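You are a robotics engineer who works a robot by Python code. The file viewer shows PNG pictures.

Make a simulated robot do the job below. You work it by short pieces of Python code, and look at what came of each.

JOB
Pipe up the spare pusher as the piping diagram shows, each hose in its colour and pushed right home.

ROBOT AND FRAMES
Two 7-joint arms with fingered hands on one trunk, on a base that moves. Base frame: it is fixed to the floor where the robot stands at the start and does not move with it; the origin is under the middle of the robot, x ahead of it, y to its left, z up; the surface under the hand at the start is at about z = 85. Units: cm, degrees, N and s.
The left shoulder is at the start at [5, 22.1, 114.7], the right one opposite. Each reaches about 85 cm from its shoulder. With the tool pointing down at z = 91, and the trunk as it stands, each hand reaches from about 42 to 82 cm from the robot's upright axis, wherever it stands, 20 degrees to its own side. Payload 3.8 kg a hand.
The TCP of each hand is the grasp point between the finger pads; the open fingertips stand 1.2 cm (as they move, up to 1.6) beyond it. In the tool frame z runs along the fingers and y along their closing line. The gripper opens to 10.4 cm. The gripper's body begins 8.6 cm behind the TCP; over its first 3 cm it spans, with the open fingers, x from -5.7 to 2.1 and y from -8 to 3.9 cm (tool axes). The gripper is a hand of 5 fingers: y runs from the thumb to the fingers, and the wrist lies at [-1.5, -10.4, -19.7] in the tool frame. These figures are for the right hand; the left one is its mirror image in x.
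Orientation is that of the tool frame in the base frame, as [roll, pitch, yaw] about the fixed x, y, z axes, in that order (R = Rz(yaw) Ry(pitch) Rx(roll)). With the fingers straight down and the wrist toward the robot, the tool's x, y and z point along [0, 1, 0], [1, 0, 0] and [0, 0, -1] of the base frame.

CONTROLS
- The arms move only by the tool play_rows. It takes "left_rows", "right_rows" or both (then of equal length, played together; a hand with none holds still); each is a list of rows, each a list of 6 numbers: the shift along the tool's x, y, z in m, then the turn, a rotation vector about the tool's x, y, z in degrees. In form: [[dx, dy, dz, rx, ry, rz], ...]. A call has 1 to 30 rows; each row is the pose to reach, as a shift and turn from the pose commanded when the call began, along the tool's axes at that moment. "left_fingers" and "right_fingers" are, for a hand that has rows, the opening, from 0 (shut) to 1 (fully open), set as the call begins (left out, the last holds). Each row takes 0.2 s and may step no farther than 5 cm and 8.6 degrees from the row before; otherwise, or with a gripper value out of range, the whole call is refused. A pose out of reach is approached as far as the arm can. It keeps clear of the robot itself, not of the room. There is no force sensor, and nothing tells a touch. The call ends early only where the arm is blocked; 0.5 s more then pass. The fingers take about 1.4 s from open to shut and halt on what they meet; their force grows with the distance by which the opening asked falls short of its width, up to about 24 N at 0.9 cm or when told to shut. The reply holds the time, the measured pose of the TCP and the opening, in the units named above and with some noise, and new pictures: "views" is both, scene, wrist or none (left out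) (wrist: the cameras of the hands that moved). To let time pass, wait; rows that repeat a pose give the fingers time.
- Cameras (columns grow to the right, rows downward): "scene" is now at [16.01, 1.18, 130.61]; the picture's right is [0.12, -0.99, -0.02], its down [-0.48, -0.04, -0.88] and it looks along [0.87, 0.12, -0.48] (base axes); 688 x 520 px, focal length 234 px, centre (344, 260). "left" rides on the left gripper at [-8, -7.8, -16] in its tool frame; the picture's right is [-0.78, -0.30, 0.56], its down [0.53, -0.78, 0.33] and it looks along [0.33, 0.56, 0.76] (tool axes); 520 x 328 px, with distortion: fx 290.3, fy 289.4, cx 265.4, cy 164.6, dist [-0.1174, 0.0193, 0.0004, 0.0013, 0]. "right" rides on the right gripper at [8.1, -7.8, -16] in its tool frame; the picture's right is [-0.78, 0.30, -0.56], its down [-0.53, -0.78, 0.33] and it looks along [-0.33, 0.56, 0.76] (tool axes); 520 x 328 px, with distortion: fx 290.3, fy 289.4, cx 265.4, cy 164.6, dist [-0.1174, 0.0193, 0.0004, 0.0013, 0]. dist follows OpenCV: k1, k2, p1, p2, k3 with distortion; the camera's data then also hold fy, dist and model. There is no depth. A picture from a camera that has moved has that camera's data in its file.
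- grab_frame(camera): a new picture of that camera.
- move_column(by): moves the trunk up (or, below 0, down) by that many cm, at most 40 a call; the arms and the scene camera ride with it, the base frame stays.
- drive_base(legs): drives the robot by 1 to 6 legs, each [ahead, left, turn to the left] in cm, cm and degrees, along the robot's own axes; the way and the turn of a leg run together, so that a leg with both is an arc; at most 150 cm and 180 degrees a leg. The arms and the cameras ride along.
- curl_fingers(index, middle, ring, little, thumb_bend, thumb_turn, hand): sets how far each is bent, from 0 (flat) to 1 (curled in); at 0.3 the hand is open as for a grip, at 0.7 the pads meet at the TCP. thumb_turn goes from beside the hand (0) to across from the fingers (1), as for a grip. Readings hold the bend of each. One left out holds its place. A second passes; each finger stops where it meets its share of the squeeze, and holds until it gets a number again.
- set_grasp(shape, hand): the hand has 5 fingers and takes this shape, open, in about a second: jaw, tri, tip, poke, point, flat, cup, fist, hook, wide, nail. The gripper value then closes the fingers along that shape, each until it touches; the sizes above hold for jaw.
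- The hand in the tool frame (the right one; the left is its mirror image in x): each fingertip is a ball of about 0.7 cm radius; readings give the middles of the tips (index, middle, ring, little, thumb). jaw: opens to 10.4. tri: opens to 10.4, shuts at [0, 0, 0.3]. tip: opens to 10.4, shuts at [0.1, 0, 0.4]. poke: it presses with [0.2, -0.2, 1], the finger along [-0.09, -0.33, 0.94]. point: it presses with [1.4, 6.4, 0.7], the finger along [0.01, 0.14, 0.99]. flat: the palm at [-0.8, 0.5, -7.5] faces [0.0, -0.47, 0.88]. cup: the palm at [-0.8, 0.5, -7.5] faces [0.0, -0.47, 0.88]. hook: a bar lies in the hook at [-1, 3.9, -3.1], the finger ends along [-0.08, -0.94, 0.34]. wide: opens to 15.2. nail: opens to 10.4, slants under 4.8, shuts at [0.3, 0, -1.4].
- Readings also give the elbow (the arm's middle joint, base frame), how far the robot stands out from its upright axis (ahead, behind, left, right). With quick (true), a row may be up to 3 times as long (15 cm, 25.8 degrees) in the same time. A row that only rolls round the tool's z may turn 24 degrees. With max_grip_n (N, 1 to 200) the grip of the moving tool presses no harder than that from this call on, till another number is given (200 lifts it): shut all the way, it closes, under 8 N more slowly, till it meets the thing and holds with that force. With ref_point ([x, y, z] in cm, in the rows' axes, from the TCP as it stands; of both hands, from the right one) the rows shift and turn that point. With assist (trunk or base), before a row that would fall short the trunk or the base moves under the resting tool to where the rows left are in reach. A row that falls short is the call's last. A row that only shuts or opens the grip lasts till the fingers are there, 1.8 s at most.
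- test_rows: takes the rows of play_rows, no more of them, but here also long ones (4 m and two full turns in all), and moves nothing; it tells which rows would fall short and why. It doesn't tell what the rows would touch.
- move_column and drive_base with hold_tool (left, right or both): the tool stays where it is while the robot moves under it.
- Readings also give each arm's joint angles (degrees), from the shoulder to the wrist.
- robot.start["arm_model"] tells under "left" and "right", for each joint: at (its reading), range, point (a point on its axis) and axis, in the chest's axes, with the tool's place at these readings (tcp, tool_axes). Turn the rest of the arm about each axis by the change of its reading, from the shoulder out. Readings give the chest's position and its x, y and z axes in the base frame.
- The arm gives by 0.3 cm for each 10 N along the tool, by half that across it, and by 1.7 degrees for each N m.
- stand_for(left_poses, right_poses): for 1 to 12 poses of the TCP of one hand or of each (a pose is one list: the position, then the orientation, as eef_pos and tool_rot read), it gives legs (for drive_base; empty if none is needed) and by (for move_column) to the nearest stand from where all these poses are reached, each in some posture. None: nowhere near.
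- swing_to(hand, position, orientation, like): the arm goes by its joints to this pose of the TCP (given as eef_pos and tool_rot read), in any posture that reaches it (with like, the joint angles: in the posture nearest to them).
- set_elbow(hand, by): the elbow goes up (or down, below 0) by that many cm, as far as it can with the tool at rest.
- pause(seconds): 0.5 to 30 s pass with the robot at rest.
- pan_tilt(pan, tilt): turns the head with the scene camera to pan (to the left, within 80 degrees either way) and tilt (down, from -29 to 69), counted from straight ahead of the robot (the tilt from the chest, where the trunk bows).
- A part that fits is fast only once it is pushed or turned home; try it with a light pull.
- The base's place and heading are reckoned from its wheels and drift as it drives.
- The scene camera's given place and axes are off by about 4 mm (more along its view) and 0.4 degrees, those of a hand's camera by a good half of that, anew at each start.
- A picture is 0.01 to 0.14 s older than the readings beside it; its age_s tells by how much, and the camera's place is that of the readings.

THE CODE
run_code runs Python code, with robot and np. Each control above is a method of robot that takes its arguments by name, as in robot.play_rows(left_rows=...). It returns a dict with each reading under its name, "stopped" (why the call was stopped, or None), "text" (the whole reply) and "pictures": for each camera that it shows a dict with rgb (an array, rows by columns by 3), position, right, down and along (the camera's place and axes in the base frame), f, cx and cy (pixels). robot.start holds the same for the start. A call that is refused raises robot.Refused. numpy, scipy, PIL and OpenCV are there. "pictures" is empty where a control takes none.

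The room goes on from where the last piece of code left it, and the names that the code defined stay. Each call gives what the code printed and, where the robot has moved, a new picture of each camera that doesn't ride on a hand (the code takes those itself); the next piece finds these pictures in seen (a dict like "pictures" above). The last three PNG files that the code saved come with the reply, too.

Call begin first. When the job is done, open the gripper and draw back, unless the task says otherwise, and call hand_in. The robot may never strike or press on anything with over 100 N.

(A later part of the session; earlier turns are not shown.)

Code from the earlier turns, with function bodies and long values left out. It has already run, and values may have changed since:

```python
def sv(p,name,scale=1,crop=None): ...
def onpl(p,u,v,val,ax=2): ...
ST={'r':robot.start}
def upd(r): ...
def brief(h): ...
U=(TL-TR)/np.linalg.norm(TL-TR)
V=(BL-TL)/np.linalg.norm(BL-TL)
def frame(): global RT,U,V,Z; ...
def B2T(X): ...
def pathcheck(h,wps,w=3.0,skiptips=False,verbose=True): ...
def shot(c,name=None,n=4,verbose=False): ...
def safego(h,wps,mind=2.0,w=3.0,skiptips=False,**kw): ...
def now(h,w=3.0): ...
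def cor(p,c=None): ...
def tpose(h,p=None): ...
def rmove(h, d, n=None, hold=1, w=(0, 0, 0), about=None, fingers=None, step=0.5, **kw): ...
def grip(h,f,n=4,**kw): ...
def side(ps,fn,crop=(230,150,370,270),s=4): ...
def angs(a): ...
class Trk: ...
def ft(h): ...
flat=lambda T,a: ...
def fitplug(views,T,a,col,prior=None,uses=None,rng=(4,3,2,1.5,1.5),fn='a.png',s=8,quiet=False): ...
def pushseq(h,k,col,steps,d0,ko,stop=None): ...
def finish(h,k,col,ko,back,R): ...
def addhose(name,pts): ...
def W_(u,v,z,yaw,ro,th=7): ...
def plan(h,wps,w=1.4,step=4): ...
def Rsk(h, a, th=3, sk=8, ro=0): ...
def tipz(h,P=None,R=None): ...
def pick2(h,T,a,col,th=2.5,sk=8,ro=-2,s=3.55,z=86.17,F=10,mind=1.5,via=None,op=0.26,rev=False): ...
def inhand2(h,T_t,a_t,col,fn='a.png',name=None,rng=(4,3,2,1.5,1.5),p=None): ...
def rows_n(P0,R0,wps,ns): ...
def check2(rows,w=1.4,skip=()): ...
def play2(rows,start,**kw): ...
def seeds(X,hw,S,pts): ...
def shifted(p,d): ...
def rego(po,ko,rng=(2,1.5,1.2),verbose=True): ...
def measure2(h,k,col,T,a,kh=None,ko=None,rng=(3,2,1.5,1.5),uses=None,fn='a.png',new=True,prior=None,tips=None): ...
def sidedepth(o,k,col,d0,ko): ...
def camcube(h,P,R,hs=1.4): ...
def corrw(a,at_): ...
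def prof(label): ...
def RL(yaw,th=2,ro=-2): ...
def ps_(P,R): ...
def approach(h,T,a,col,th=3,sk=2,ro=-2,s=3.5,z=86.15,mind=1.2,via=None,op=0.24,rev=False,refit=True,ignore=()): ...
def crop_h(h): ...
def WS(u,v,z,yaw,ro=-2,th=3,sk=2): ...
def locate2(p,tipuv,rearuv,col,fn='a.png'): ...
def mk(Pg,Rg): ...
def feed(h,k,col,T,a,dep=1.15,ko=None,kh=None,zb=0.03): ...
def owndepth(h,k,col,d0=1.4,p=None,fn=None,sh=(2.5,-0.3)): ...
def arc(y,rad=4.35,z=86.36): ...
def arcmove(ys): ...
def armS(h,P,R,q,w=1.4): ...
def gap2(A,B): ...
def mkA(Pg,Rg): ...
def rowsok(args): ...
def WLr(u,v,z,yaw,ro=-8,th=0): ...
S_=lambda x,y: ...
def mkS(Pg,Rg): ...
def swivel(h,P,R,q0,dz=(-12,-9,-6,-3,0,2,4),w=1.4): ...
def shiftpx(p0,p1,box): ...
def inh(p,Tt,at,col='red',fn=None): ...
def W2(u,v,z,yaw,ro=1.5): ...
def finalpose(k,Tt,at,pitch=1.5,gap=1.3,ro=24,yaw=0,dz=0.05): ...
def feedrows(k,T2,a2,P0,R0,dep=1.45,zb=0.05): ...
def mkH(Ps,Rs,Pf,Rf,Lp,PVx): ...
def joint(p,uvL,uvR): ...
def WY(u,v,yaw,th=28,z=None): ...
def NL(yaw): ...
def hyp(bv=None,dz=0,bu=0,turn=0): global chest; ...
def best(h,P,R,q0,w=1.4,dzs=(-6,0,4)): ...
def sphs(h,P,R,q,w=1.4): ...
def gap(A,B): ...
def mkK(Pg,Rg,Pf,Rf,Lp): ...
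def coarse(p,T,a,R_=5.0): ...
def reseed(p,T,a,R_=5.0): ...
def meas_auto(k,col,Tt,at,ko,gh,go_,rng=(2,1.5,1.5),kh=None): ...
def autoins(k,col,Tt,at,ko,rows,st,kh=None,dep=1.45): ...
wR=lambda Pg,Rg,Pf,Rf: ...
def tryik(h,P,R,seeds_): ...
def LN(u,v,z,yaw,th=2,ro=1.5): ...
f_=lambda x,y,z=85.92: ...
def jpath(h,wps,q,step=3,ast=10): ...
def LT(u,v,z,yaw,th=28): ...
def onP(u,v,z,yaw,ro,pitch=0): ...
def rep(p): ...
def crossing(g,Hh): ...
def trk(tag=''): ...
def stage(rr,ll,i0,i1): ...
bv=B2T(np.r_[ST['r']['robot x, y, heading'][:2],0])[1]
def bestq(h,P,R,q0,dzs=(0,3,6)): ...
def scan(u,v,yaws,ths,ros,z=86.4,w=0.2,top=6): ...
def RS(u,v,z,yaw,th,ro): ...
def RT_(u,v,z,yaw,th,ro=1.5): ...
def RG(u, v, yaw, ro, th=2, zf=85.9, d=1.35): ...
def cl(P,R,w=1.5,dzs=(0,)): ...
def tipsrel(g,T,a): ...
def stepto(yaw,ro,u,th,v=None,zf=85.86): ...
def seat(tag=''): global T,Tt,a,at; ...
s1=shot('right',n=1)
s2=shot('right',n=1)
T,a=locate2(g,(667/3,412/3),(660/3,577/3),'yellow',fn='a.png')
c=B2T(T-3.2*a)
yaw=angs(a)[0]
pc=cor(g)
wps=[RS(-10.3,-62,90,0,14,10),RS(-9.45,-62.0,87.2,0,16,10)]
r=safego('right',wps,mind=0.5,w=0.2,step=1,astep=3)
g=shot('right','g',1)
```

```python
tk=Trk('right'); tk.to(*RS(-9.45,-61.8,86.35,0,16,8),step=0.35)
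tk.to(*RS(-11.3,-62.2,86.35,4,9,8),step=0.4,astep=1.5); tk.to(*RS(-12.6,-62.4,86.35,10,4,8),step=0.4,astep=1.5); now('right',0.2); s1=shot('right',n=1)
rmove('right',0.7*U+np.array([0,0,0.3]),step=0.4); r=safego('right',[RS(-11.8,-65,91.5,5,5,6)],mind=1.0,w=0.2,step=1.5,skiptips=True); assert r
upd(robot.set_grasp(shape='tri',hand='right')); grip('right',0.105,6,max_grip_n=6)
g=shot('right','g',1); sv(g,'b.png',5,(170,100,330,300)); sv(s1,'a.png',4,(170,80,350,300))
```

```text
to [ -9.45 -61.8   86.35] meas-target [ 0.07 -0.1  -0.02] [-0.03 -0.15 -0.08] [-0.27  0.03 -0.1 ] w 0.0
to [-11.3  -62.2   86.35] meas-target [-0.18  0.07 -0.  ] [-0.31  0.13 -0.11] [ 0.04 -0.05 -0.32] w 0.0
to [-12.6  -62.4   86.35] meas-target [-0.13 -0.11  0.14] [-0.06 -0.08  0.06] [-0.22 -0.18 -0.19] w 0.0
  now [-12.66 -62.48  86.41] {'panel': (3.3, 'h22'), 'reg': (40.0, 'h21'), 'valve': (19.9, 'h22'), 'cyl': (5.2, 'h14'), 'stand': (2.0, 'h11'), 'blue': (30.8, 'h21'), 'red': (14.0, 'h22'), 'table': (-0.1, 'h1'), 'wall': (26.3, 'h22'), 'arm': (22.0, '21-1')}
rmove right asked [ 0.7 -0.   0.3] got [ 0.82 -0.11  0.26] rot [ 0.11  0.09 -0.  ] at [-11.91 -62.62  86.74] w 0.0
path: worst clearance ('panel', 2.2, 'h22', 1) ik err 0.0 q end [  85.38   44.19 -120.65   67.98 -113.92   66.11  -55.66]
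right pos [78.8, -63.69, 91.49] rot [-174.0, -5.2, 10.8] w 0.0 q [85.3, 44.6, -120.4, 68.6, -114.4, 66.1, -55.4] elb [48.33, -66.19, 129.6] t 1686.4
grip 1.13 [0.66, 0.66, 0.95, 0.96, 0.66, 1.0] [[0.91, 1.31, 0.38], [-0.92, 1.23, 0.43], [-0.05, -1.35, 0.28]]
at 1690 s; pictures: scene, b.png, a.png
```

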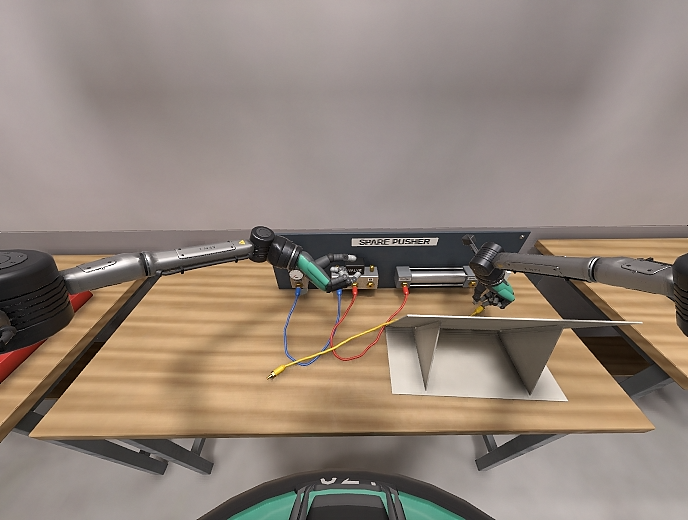

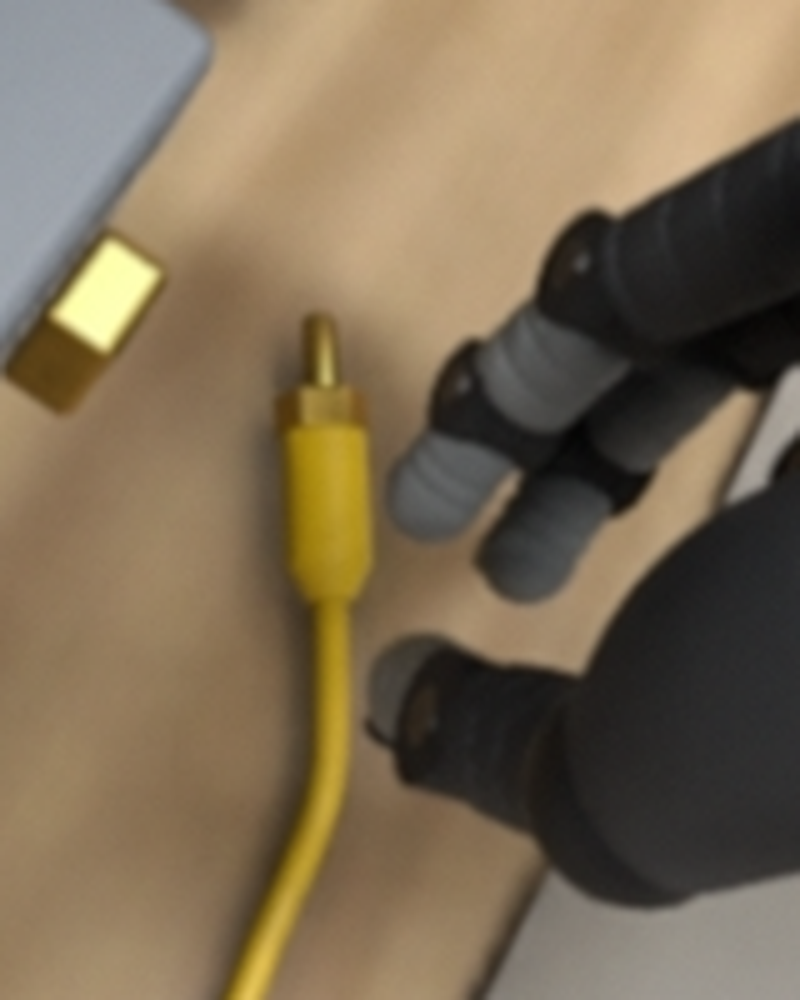

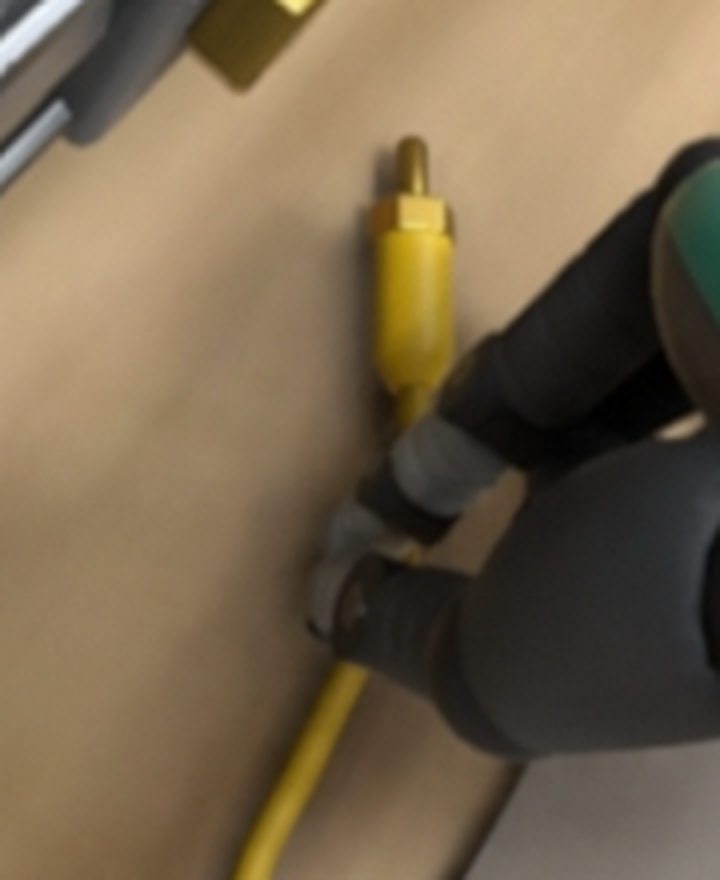

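```python
import inspect
g=shot('right',n=2); gl=shot('left',n=2); sv(g,'a.png',2); sv(gl,'b.png',2); sv(shot('scene',n=2),'c.png',1.6)
brief('right'); brief('left')
```

```text
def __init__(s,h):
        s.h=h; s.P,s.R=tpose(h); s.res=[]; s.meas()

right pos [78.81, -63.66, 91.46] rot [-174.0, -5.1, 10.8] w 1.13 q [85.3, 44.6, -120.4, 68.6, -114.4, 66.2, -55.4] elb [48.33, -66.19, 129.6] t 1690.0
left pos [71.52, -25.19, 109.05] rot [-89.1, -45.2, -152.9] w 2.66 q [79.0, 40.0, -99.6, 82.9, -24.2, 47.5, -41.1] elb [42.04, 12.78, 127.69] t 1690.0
at 1690 s; pictures: a.png, b.png, c.png
```

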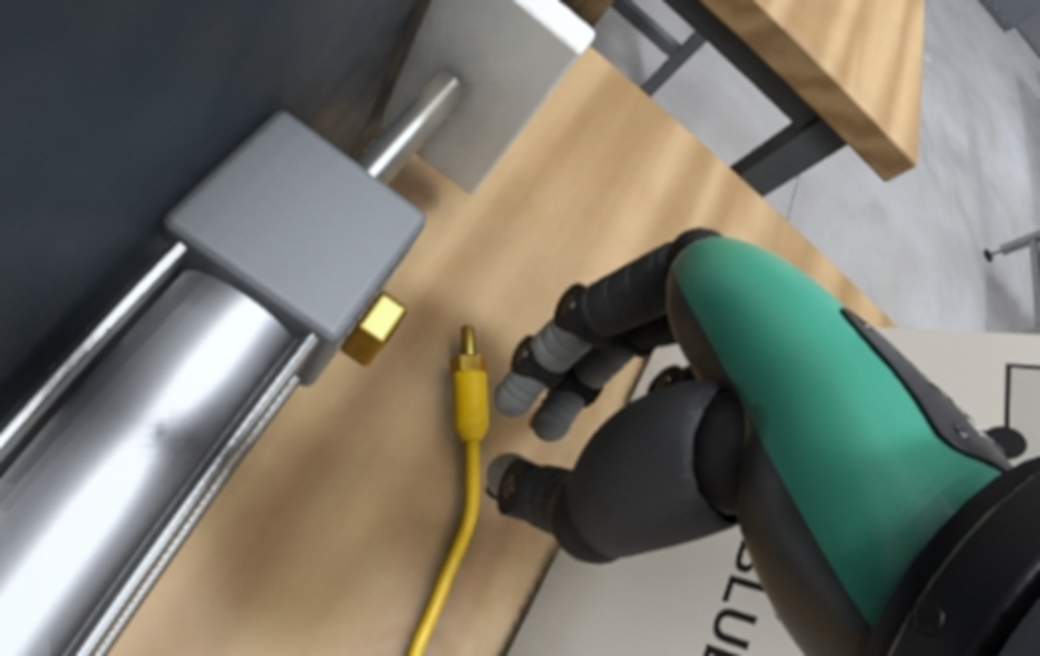

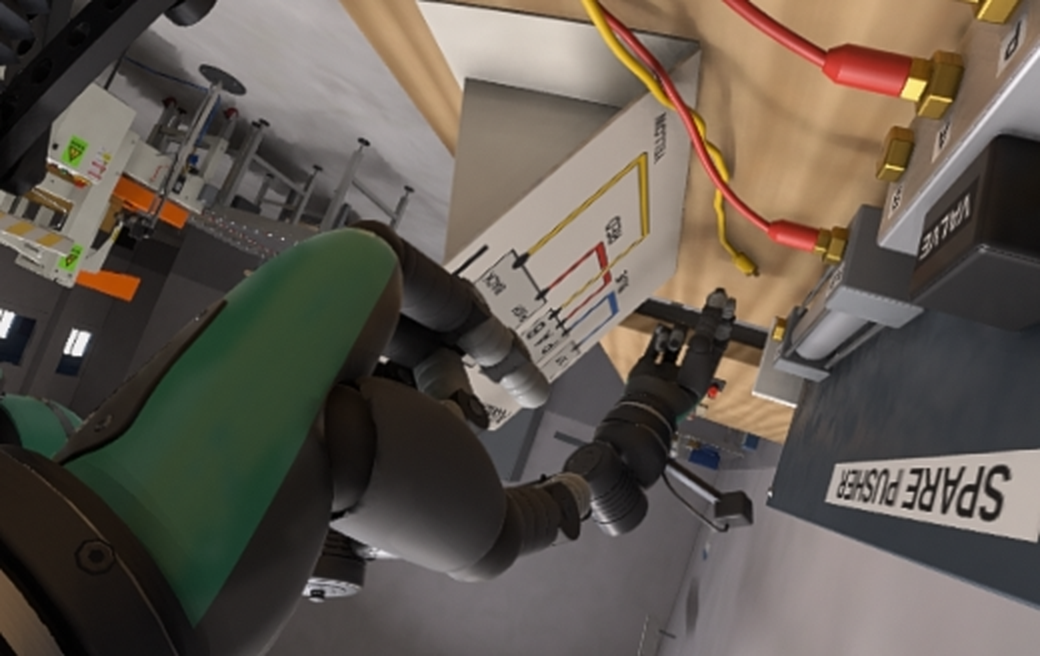

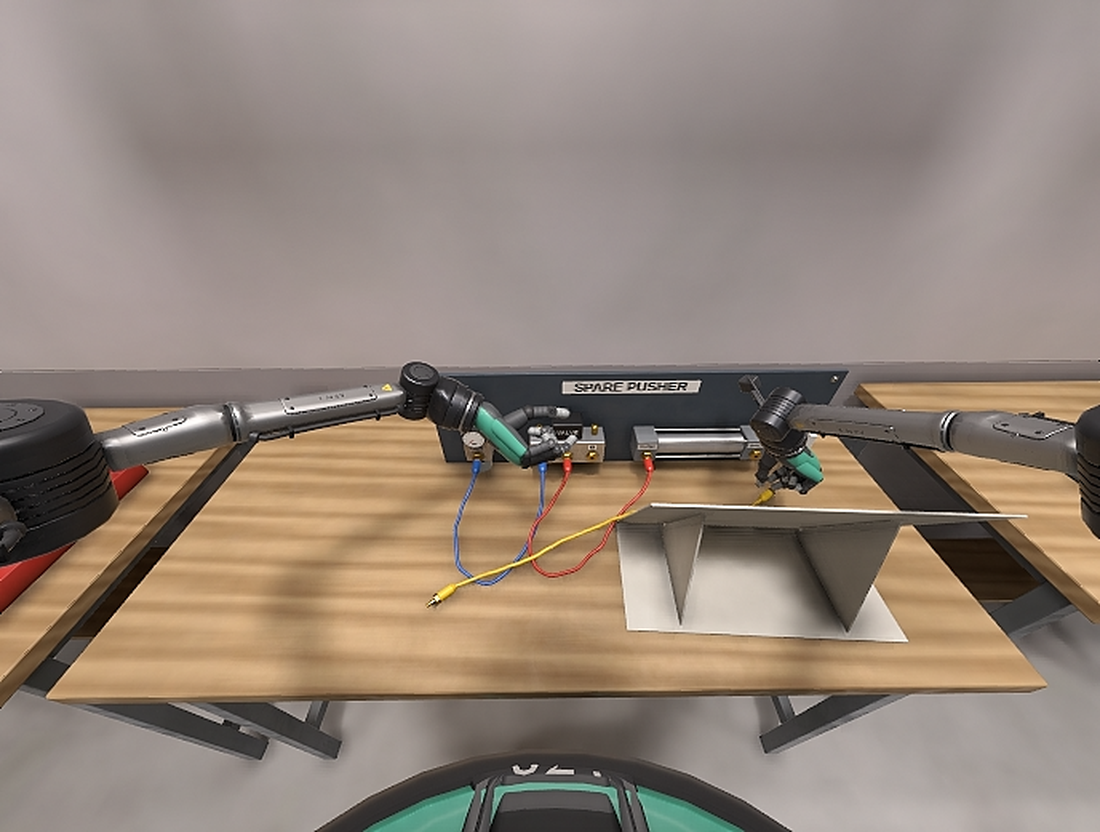

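```python
T,a=locate2(g,(233.6,162.2),(236,220),'yellow')
c=B2T(T-3.15*a); yaw=angs(a)[0]; print(c,yaw)
q0=np.array(ST['r']['right_joint angles'],float)
for dz in (0,-3,-6):
    hyp(B2T(np.r_[ST['r']['robot x, y, heading'][:2],0])[1],dz)
    for ro in (12,16,20,24):
        for th in (2,6):
            print(dz,ro,th,cl(*RG(c[0],c[1],yaw+3,ro,th,d=1.22),1.3))
hyp()
print(ST['r']['chest position'] if 'chest position' in ST['r'] else [k for k in ST['r']])
```

```text
seed [ -8.91 -69.99  85.92] (np.float64(-57.75395347489793), np.float64(0.0)) 5.1519778221639365
plug tip [ -8.91 -69.96  85.91] yaw,pitch [-56.4    0.14] n [60] sd [0.02 0.04 0.06 0.6  0.55]
[-10.65 -67.33  85.9 ] -56.39875659337435
0 12 2 (np.float64(4.0), np.float64(12.0), {'panel': (-0.8, 'h22'), 'cyl': (2.1, 'h9'), 'stand': (2.4, 'h13')})
0 12 6 (np.float64(2.6), np.float64(12.0), {'panel': (0.0, 'h22'), 'cyl': (2.4, 'h9'), 'stand': (2.0, 'h13')})
0 16 2 (np.float64(2.4), np.float64(12.0), {'panel': (0.3, 'h22'), 'cyl': (2.5, 'h22'), 'stand': (2.0, 'h13')})
0 16 6 (np.float64(0.9), np.float64(14.0), {'panel': (1.1, 'h22'), 'cyl': (2.8, 'h8'), 'stand': (1.7, 'h13')})
0 20 2 (np.float64(0.8), np.float64(15.0), {'panel': (1.4, 'h22'), 'cyl': (2.7, 'h22'), 'stand': (1.6, 'h13')})
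0 20 6 (np.float64(0.2), np.float64(26.0), {'panel': (2.3, 'h22'), 'stand': (1.3, 'h13')})
0 24 2 (np.float64(0.2), np.float64(26.0), {'panel': (2.5, 'h22'), 'cyl': (2.8, 'h22'), 'stand': (1.2, 'h13')})
0 24 6 (np.float64(0.1), np.float64(35.0), {'stand': (0.9, 'h13')})
-3 12 2 (np.float64(2.2), np.float64(12.0), {'panel': (-0.8, 'h22'), 'cyl': (2.1, 'h9'), 'stand': (1.7, 'fa2')})
-3 12 6 (np.float64(0.8), np.float64(15.0), {'panel': (0.0, 'h22'), 'cyl': (2.4, 'h9'), 'stand': (1.6, 'fa2')})
-3 16 2 (np.float64(0.7), np.float64(16.0), {'panel': (0.3, 'h22'), 'cyl': (2.5, 'h22'), 'stand': (2.0, 'fa3')})
-3 16 6 (np.float64(0.1), np.float64(28.0), {'panel': (1.1, 'h22'), 'cyl': (2.8, 'h8'), 'stand': (1.7, 'h13')})
-3 20 2 (np.float64(0.1), np.float64(28.0), {'panel': (1.4, 'h22'), 'cyl': (2.7, 'h22'), 'stand': (1.6, 'h13')})
-3 20 6 (np.float64(0.1), np.float64(37.0), {'panel': (2.3, 'h22'), 'stand': (1.3, 'h13')})
-3 24 2 (np.float64(0.1), np.float64(37.0), {'panel': (2.5, 'h22'), 'cyl': (2.8, 'h22'), 'stand': (1.2, 'h13')})
-3 24 6 (np.float64(0.0), np.float64(44.0), {'stand': (0.9, 'h13')})
-6 12 2 (np.float64(0.7), np.float64(15.0), {'panel': (-0.8, 'h22'), 'cyl': (2.1, 'h9'), 'stand': (0.6, 'fa2')})
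-6 12 6 (np.float64(0.1), np.float64(27.0), {'panel': (0.0, 'h22'), 'cyl': (2.4, 'h9'), 'stand': (1.2, 'fa2')})
-6 16 2 (np.float64(0.1), np.float64(28.0), {'panel': (0.3, 'h22'), 'cyl': (2.5, 'h22'), 'stand': (1.5, 'fa2')})
-6 16 6 (np.float64(0.1), np.float64(37.0), {'panel': (1.1, 'h22'), 'cyl': (2.8, 'h8'), 'stand': (1.5, 'fa3')})
-6 20 2 (np.float64(0.1), np.float64(37.0), {'panel': (1.4, 'h22'), 'cyl': (2.7, 'h22'), 'stand': (1.5, 'fa3')})
-6 20 6 (np.float64(0.0), np.float64(44.0), {'panel': (2.3, 'h22'), 'stand': (1.3, 'h13')})
-6 24 2 (np.float64(0.0), np.float64(44.0), {'panel': (2.5, 'h22'), 'cyl': (2.8, 'h22'), 'stand': (1.2, 'h13')})
-6 24 6 (np.float64(0.0), np.float64(50.0), {'stand': (0.9, 'h13')})
[18.1, -27.98, 132.99]
at 1690 s; pictures: a.png
```

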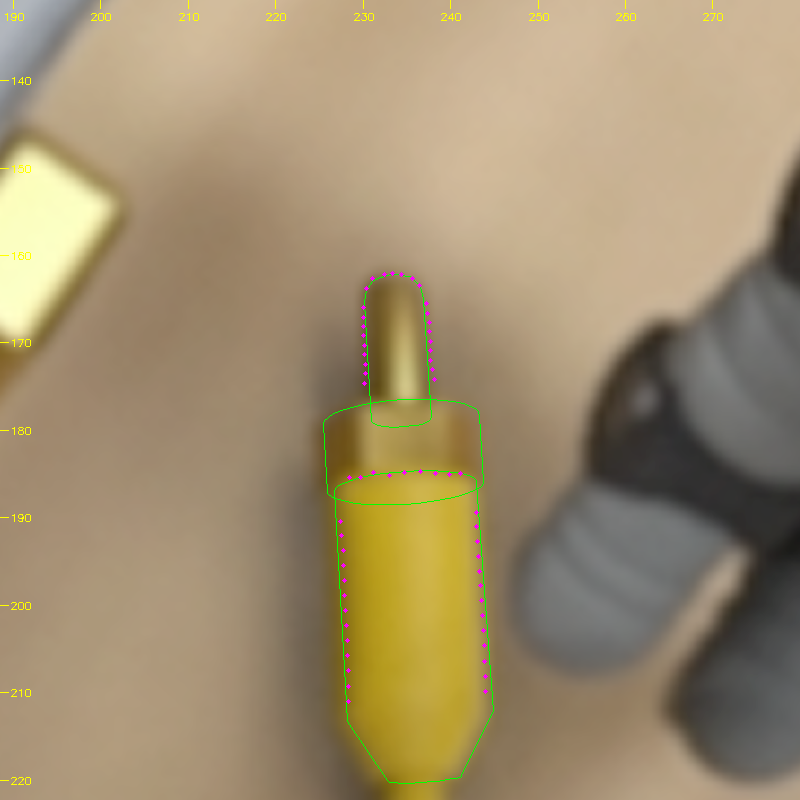

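```python
r=upd(robot.move_column(by=-2,hold_tool='both')); print(r['chest position']); brief('right'); now('right',1.3)
q0=np.array(ST['r']['right_joint angles'],float)
Pg,Rg=RG(c[0],c[1],yaw+2,19.5,5,zf=85.92,d=1.22); print(cl(Pg,Rg,1.3),B2T(Pg))
wps=[RS(-12.5,-66.5,92.5,-25,10,18),(Pg+[0,0,4.0]-0.8*U,Rg)]
print(pathcheck('right',wps,1.3))
```

```text
[18.37, -28.01, 130.99]
right pos [78.77, -63.7, 91.46] rot [-174.0, -5.1, 10.8] w 1.13 q [89.1, 46.5, -121.4, 72.2, -113.9, 68.0, -55.4] elb [47.65, -67.27, 128.71] t 1691.1
  now [-11.99 -64.99  91.46] {'panel': (2.5, 'h22'), 'reg': (41.8, 'h21'), 'valve': (23.6, 'h21'), 'cyl': (4.6, 'h5'), 'stand': (4.8, 'h11'), 'blue': (34.3, 'h21'), 'red': (17.4, 'h8'), 'table': (4.9, 'h1'), 'wall': (25.4, 'h22'), 'arm': (23.7, '21-1')}
(np.float64(0.1), np.float64(33.0), {'panel': (2.0, 'h22'), 'stand': (1.5, 'h13')}) [-10.98 -67.47  86.7 ]
path: worst clearance ('panel', 2.4, 'h22', 0) ik err 0.01 q end [  81.11   40.02 -110.87   47.43  -90.32   77.97  -25.82]
(('panel', 2.4, 'h22', 0), np.float64(0.01243791881660671), array([  81.11,   40.02, -110.87,   47.43,  -90.32,   77.97,  -25.82]))
at 1691 s; pictures: scene
```

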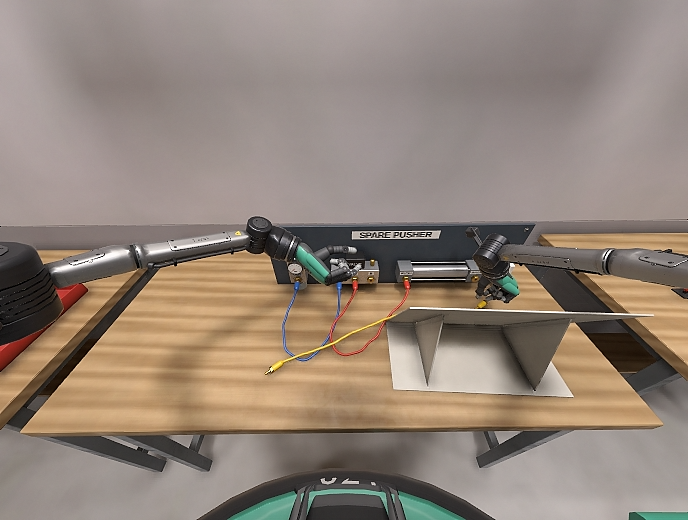

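```python
r=safego('right',wps,1.5,1.3); assert r; now('right',1.3)
g=shot('right',n=2); pc=cor(g); T0=reseed(pc,T,a,6); T0[2]=85.92
T,a=fitplug([pc],T0,a,'yellow',flat,rng=(3,2,1.5,1.5),fn='b.png'); sv(g,'a.png',2); tipsrel(g,T,a)
```

```text
path: worst clearance ('panel', 2.4, 'h22', 0) ik err 0.01 q end [  81.11   40.02 -110.87   47.43  -90.32   77.97  -25.82]
right pos [79.16, -66.11, 90.62] rot [-160.8, -5.1, -48.0] w 1.13 q [80.5, 39.9, -109.5, 46.7, -91.0, 78.7, -26.4] elb [49.27, -64.0, 125.51] t 1693.7
  now [-11.86 -67.42  90.62] {'panel': (2.8, 'h22'), 'reg': (46.6, 'h21'), 'valve': (27.2, 'h21'), 'cyl': (3.8, 'h8'), 'stand': (2.6, 'h13'), 'blue': (39.2, 'h21'), 'red': (20.8, 'h19'), 'table': (3.8, 'h1'), 'wall': (25.8, 'h22'), 'arm': (29.8, '21-1')}
  coarse [ 1.5 -3.5] 0.107
plug tip [ -9.09 -70.26  85.92] yaw,pitch [-57.42   0.08] n [62] sd [0.02 0.02 0.06 0.42 0.57]
tips s,lat,z [(2.66, -1.95, 90.03), (4.49, -1.97, 89.85), (3.84, 0.46, 90.91)]
at 1694 s; pictures: scene, b.png, a.png
```

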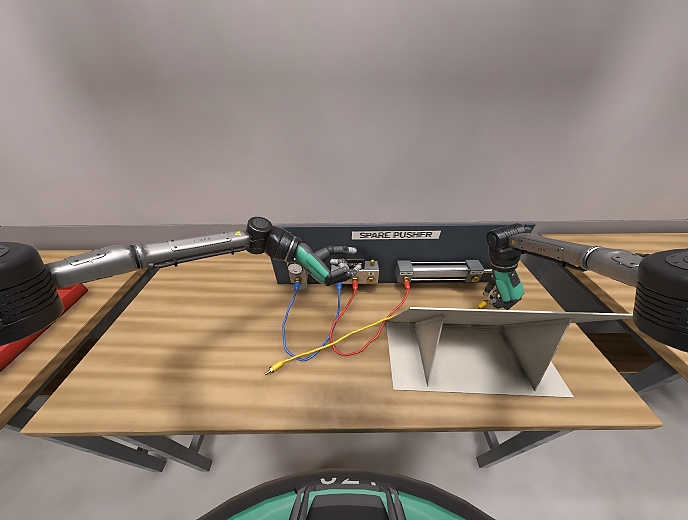

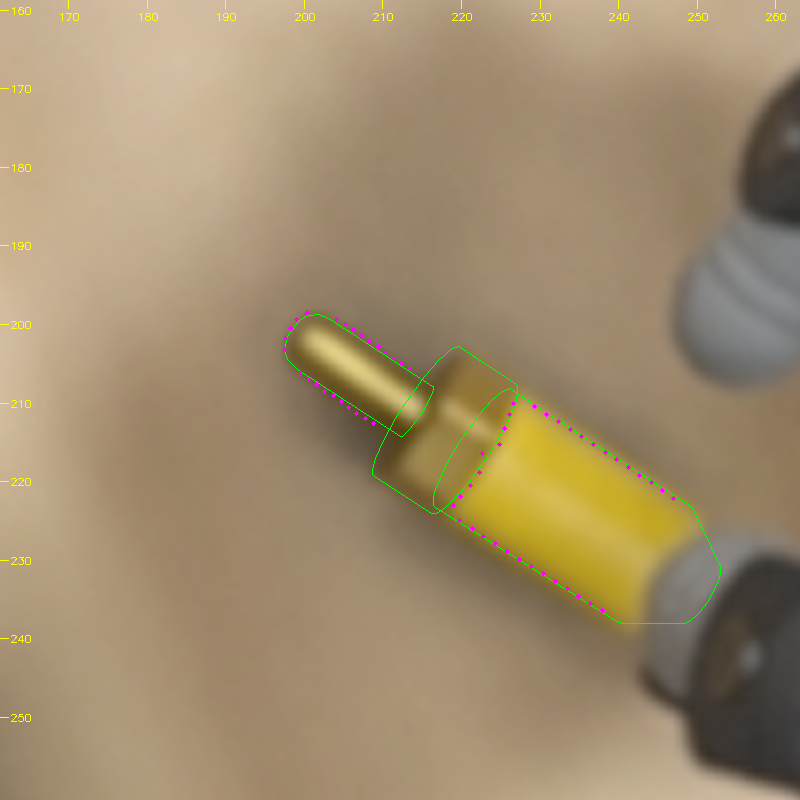

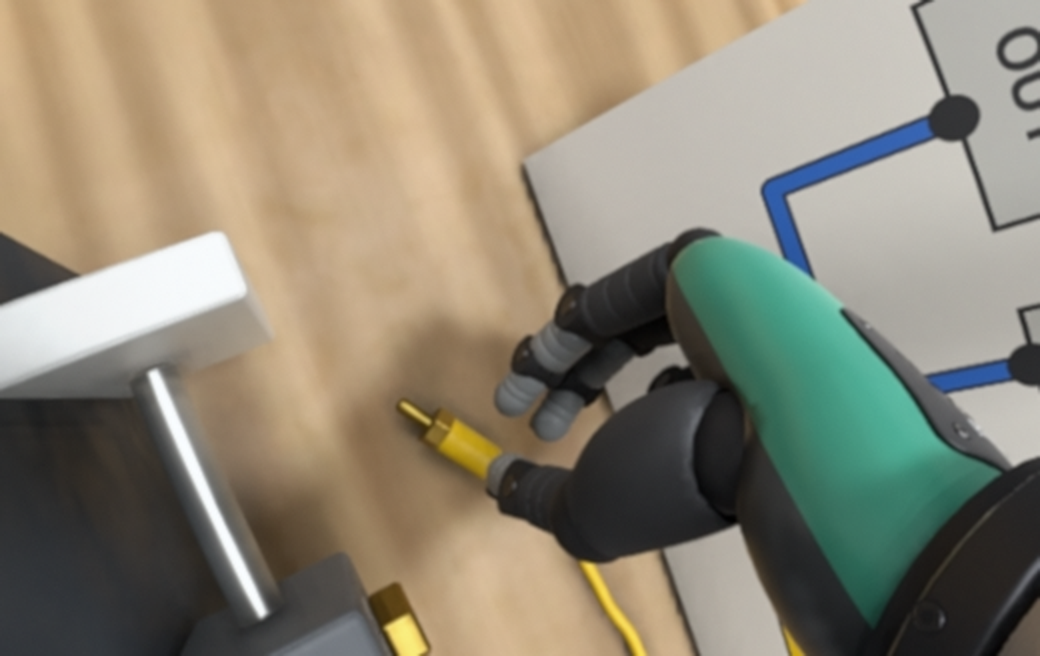

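```python
c=B2T(T-3.2*a); yaw=angs(a)[0]; print(c,yaw)
q0=np.array(ST['r']['right_joint angles'],float)
Pg,Rg=RG(c[0],c[1],yaw+2,19.5,5,zf=85.92,d=1.22); print(cl(Pg,Rg,1.3),B2T(Pg))
tk=Trk('right'); tk.to(Pg+[0,0,1.8],Rg)
g=shot('right',n=2); pc=cor(g); T0=reseed(pc,T,a,5); T0[2]=85.92
T,a=fitplug([pc],T0,a,'yellow',flat,rng=(3,2,1.5,1.5),fn='b.png'); sv(g,'a.png',4,(150,130,370,290)); tipsrel(g,T,a); now('right',1.3)
```

```text
[-10.81 -67.56  85.92] -57.42274391684543
(np.float64(0.1), np.float64(33.0), {'panel': (2.2, 'h22'), 'stand': (1.3, 'h13')}) [-11.14 -67.69  86.7 ]
to [-11.14 -67.69  88.5 ] meas-target [0.02 0.2  0.14] [0.19 0.2  0.12] [ 0.25 -0.03  0.17] w 1.13
  coarse [3.5 3.5] 0.117
plug tip [ -9.17 -69.99  85.93] yaw,pitch [-57.03   0.03] n [56] sd [0.02 0.02 0.06 0.45 0.57]
tips s,lat,z [(2.14, -1.35, 87.93), (3.96, -1.32, 87.74), (3.27, 1.08, 88.82)]
  now [-10.95 -67.49  88.62] {'panel': (2.1, 'h22'), 'reg': (46.3, 'h21'), 'valve': (26.5, 'h21'), 'cyl': (3.0, 'h8'), 'stand': (2.4, 'h13'), 'blue': (38.4, 'h21'), 'red': (19.9, 'h19'), 'table': (1.8, 'h1'), 'wall': (25.1, 'h22'), 'arm': (29.8, '21-1')}
at 1695 s; pictures: scene, b.png, a.png
```

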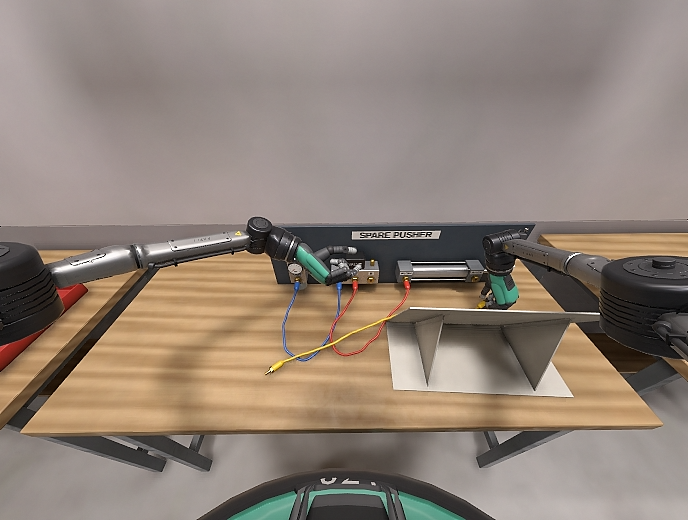

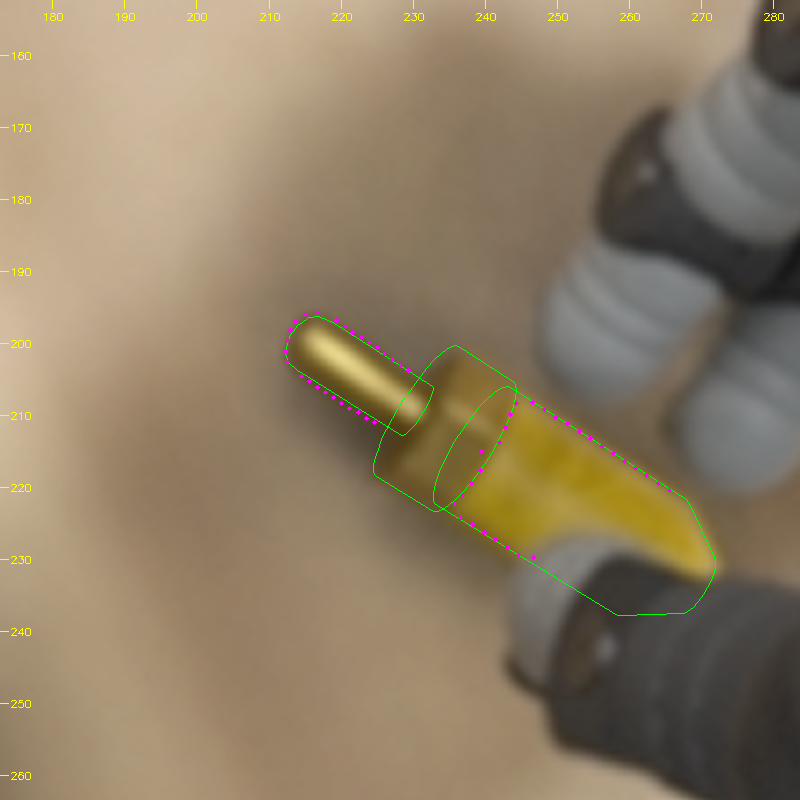

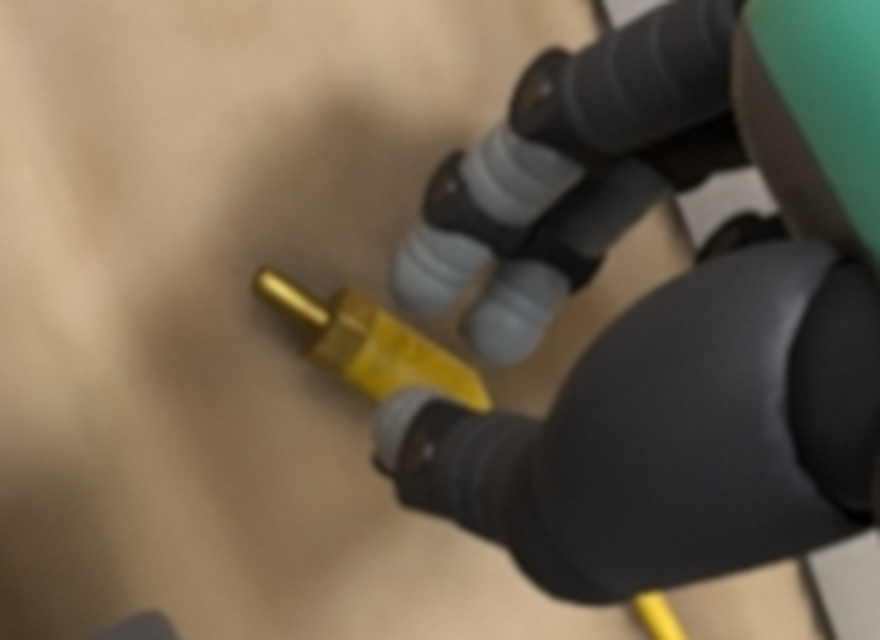

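```python
n_=np.cross(Z,a); P,R=tk.est(); tk.to(P+[0,0,-1.9]-0.05*n_-0.05*a,step=0.4)
P,R=tpose('right'); Tt,at=R.T@(T-P),R.T@a; LOG=[]; seat('down'); sv(LOG[-1],'a.png',4,(150,130,370,290)); now('right',1.3); print(ft('right'))
```

```text
to [-11.16 -67.58  86.66] meas-target [ 0.24  0.17 -0.06] [0.22 0.16 0.03] [ 0.04 -0.17  0.05] w 1.13
  coarse [-2.5  2.5] 0.119
down [-10.92 -67.41  86.6 ] Tt [3.17 0.18 0.98] at [0.99 0.08 0.07] s0 3.19 yaw -58.1
tips s,lat,z [(2.2, -1.39, 85.9), (4.02, -1.39, 85.7), (3.34, 1.05, 86.74)]
  now [-10.93 -67.41  86.69] {'panel': (2.0, 'h22'), 'reg': (46.1, 'h21'), 'valve': (25.8, 'h21'), 'cyl': (2.9, 'h8'), 'stand': (1.5, 'h13'), 'blue': (37.5, 'h21'), 'red': (19.1, 'h19'), 'table': (-0.2, 'h1'), 'wall': (25.0, 'h22'), 'arm': (29.7, '21-1')}
[[0.91, 1.31, 0.38], [-0.02, -1.35, 0.34]]
at 1696 s; pictures: scene, a.png
```

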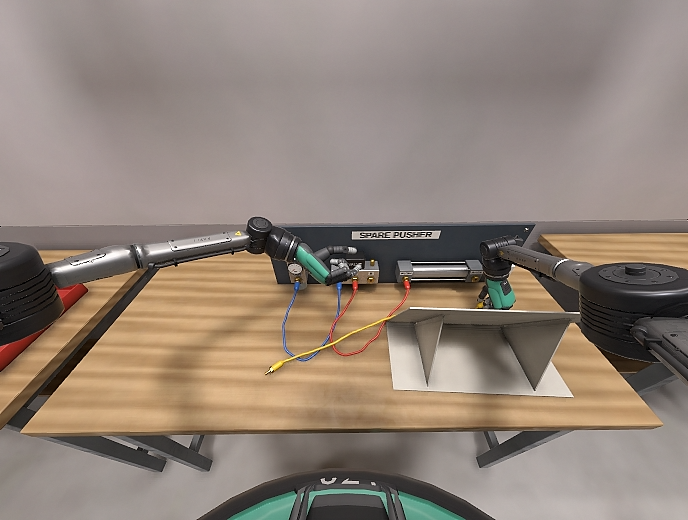

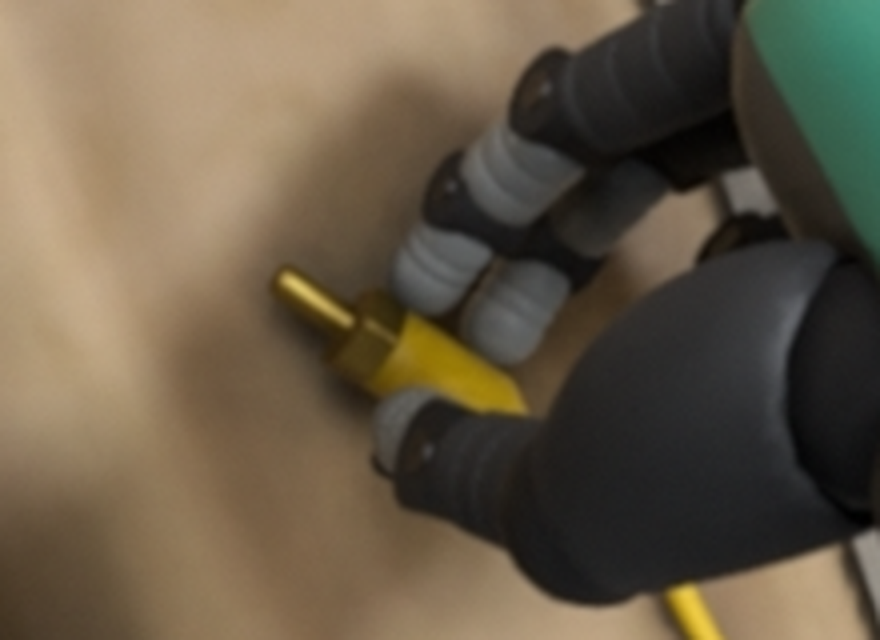

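```python
tk=Trk('right'); v0=-67.3; seq=[]
stepto(-43,17.5,-10.95,6.5); seat('a')
stepto(-30,14.5,-11.25,8); seat('b')
sv(LOG[-1],'a.png',2); sv(shot('left',n=1),'b.png',4,(290,60,450,190))
```

```text
(np.float64(0.0), np.float64(41.0), {'panel': (1.4, 'h22'), 'stand': (1.2, 'h13')})
to [-11.21 -67.45  86.68] meas-target [-0.21  0.   -0.03] [-0.03 -0.32  0.05] [-0.24  0.18 -0.27] w 1.14
   [86.05 85.95 86.79] 1.14 ('stand', 1.2, 'h13')
  coarse [ 3.5 -1.5] 0.107
a [-11.42 -67.45  86.65] Tt [3.07 0.51 0.98] at [0.98 0.19 0.06] s0 3.13 yaw -52.9
tips s,lat,z [(2.1, -1.27, 86.05), (3.63, -1.35, 85.95), (3.34, 0.94, 86.79)]
(np.float64(0.0), np.float64(49.0), {'panel': (1.3, 'h22'), 'stand': (1.2, 'h13')})
to [-11.46 -67.47  86.64] meas-target [-0.13 -0.05  0.14] [-0.16 -0.12  0.03] [-0.34 -0.16  0.21] w 1.09
   [86.3  86.11 86.78] 1.09 ('stand', 1.1, 'h13')
  coarse [1.  0.5] 0.116
b [-11.59 -67.52  86.78] Tt [3.   0.64 1.18] at [0.97 0.24 0.09] s0 3.10 yaw -41.7
tips s,lat,z [(1.96, -1.2, 86.3), (3.56, -1.39, 86.11), (3.37, 0.95, 86.78)]
at 1700 s; pictures: scene, a.png, b.png
```

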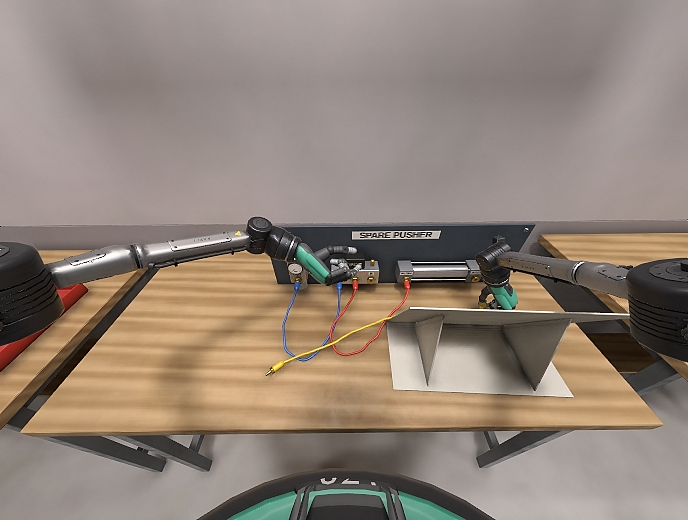

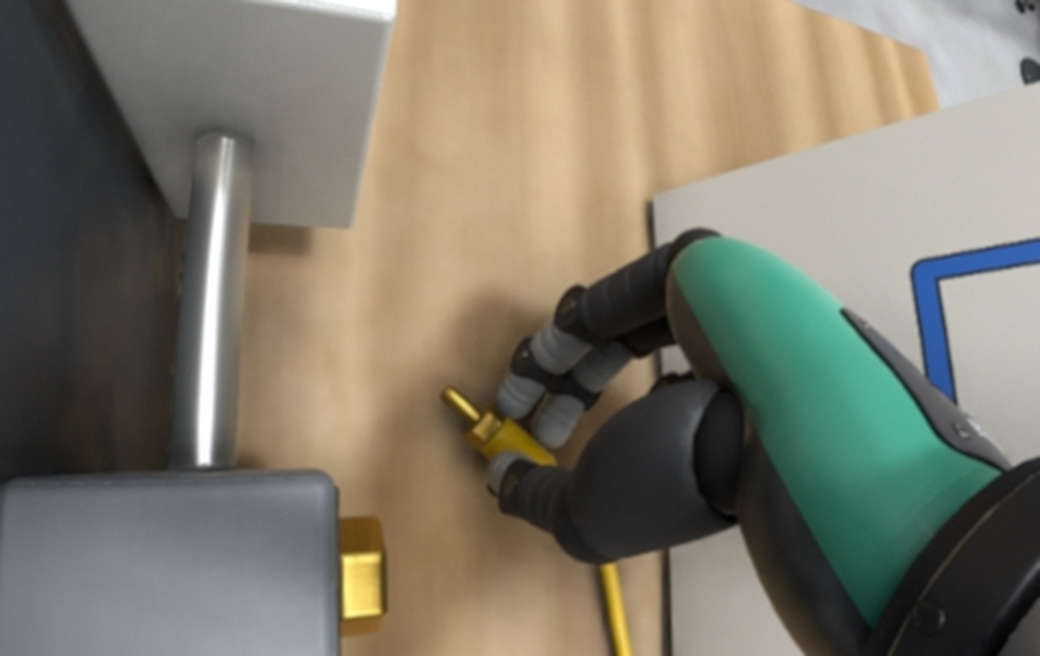

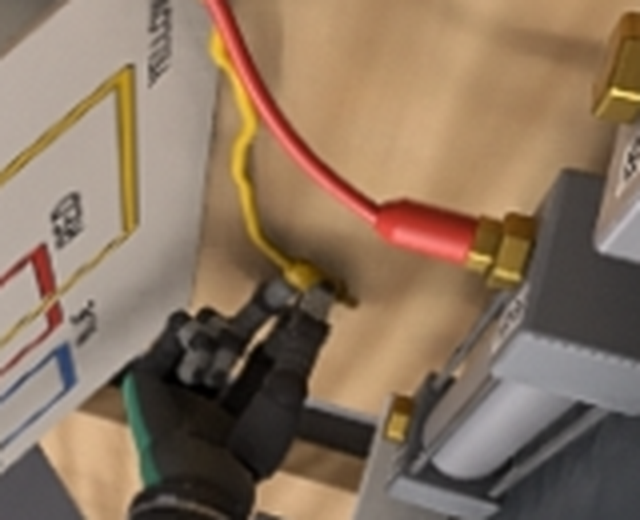

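```python
r=upd(robot.play_rows(right_rows=[[0]*6],max_grip_n=4)); print(r['right_gripper_width'])
stepto(-25,10,-11.5,8.5,v0+1.2,85.8); seat('c')
stepto(-18,5,-11.8,7.5,v0+2.4,85.8); seat('d')
sv(LOG[-1],'a.png',4,(150,130,370,290)); sv(shot('left',n=1),'b.png',4,(290,60,450,190)); print(ft('right'))
```

```text
1.02
(np.float64(0.0), np.float64(53.0), {'panel': (1.1, 'h22'), 'stand': (1.3, 'h13')})
to [-11.68 -66.24  86.5 ] meas-target [-0.04 -0.25  0.18] [ 0.03 -0.28  0.14] [ 0.04 -0.12  0.07] w 1.24
   [86.23 86.05 86.67] 1.24 ('panel', 1.1, 'h22')
  coarse [0.5 0. ] 0.113
c [-11.71 -66.48  86.68] Tt [3.14 0.62 1.16] at [0.97 0.2  0.12] s0 3.23 yaw -34.7
tips s,lat,z [(2.11, -1.19, 86.23), (3.77, -1.25, 86.05), (3.44, 1.16, 86.67)]
(np.float64(0.0), np.float64(56.0), {'panel': (0.9, 'h22'), 'stand': (1.6, 'h13')})
to [-11.94 -65.01  86.38] meas-target [-0.03 -0.14  0.34] [-0.01 -0.24  0.23] [-0.2  -0.18  0.06] w 1.25
   [86.37 86.28 86.7 ] 1.25 ('panel', 1.0, 'h22')
  coarse [1.  0.5] 0.114
d [-11.97 -65.16  86.73] Tt [3.21 0.63 1.2 ] at [0.98 0.18 0.12] s0 3.28 yaw -26.3
tips s,lat,z [(2.21, -1.11, 86.37), (3.9, -1.15, 86.28), (3.51, 1.21, 86.7)]
[[0.92, 1.29, 0.38], [0.09, -1.24, 0.14]]
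at 1703 s; pictures: scene, a.png, b.png
```

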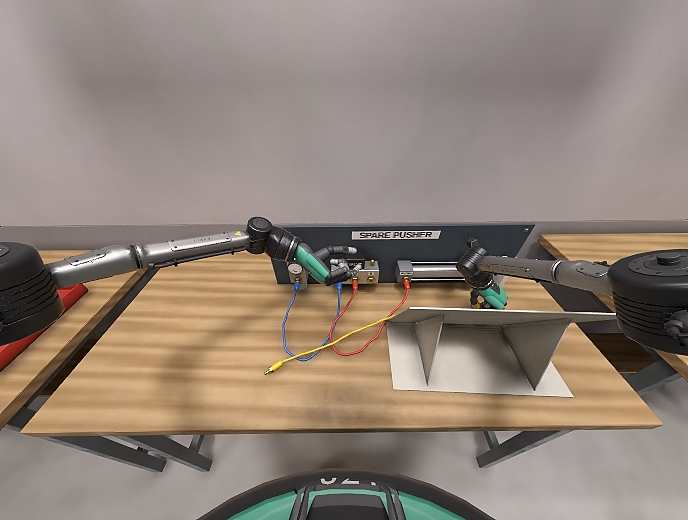

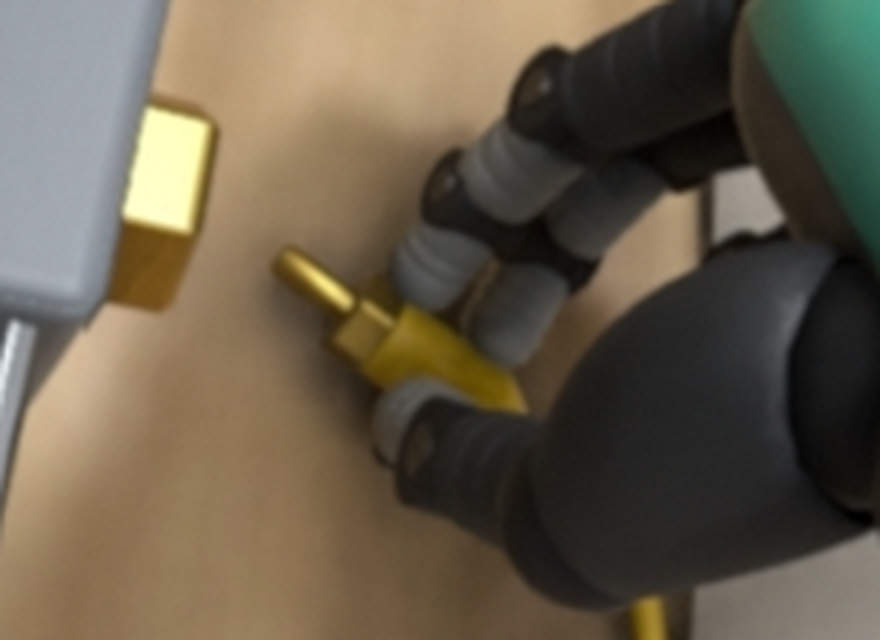

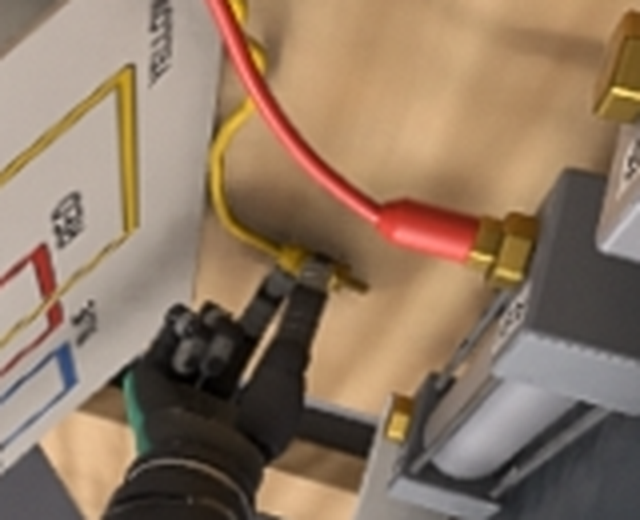

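```python
stepto(-5,2.5,-12.15,5,v0+2.8,85.8); seat('e')
stepto(6,1,-12.2,2,v0+2.9,85.8); seat('f')
sv(LOG[-1],'a.png',4,(150,130,370,290)); sv(shot('left',n=1),'b.png',4,(290,60,450,190)); print(ft('right'))
```

```text
(np.float64(0.0), np.float64(61.0), {'panel': (1.7, 'h22'), 'stand': (1.8, 'fa4')})
to [-12.24 -64.62  86.29] meas-target [ 0.1  -0.19  0.21] [ 0.18 -0.1   0.28] [-0.34 -0.21 -0.01] w 1.31
   [86.16 86.14 86.36] 1.31 ('panel', 1.6, 'h22')
  coarse [2. 0.] 0.119
e [-12.14 -64.81  86.5 ] Tt [3.28 0.55 0.86] at [0.98 0.19 0.09] s0 3.35 yaw -13.7
tips s,lat,z [(2.22, -1.18, 86.16), (3.91, -1.24, 86.14), (3.61, 1.13, 86.36)]
(np.float64(0.0), np.float64(64.0), {'panel': (2.4, 'h22'), 'stand': (1.6, 'fa4')})
to [-12.24 -64.52  86.22] meas-target [ 0.07 -0.08  0.33] [ 0.09 -0.    0.28] [-0.27 -0.38 -0.26] w 1.31
   [86.18 86.25 86.26] 1.31 ('stand', 1.7, 'fa4')
  coarse [ 3. -2.] 0.12
f [-12.18 -64.61  86.55] Tt [3.27 0.83 0.74] at [0.96 0.26 0.04] s0 3.40 yaw -7.5
tips s,lat,z [(2.17, -1.09, 86.18), (3.84, -1.27, 86.25), (3.71, 1.17, 86.26)]
[[0.91, 1.31, 0.39], [0.02, -1.28, 0.3]]
at 1706 s; pictures: scene, a.png, b.png
```

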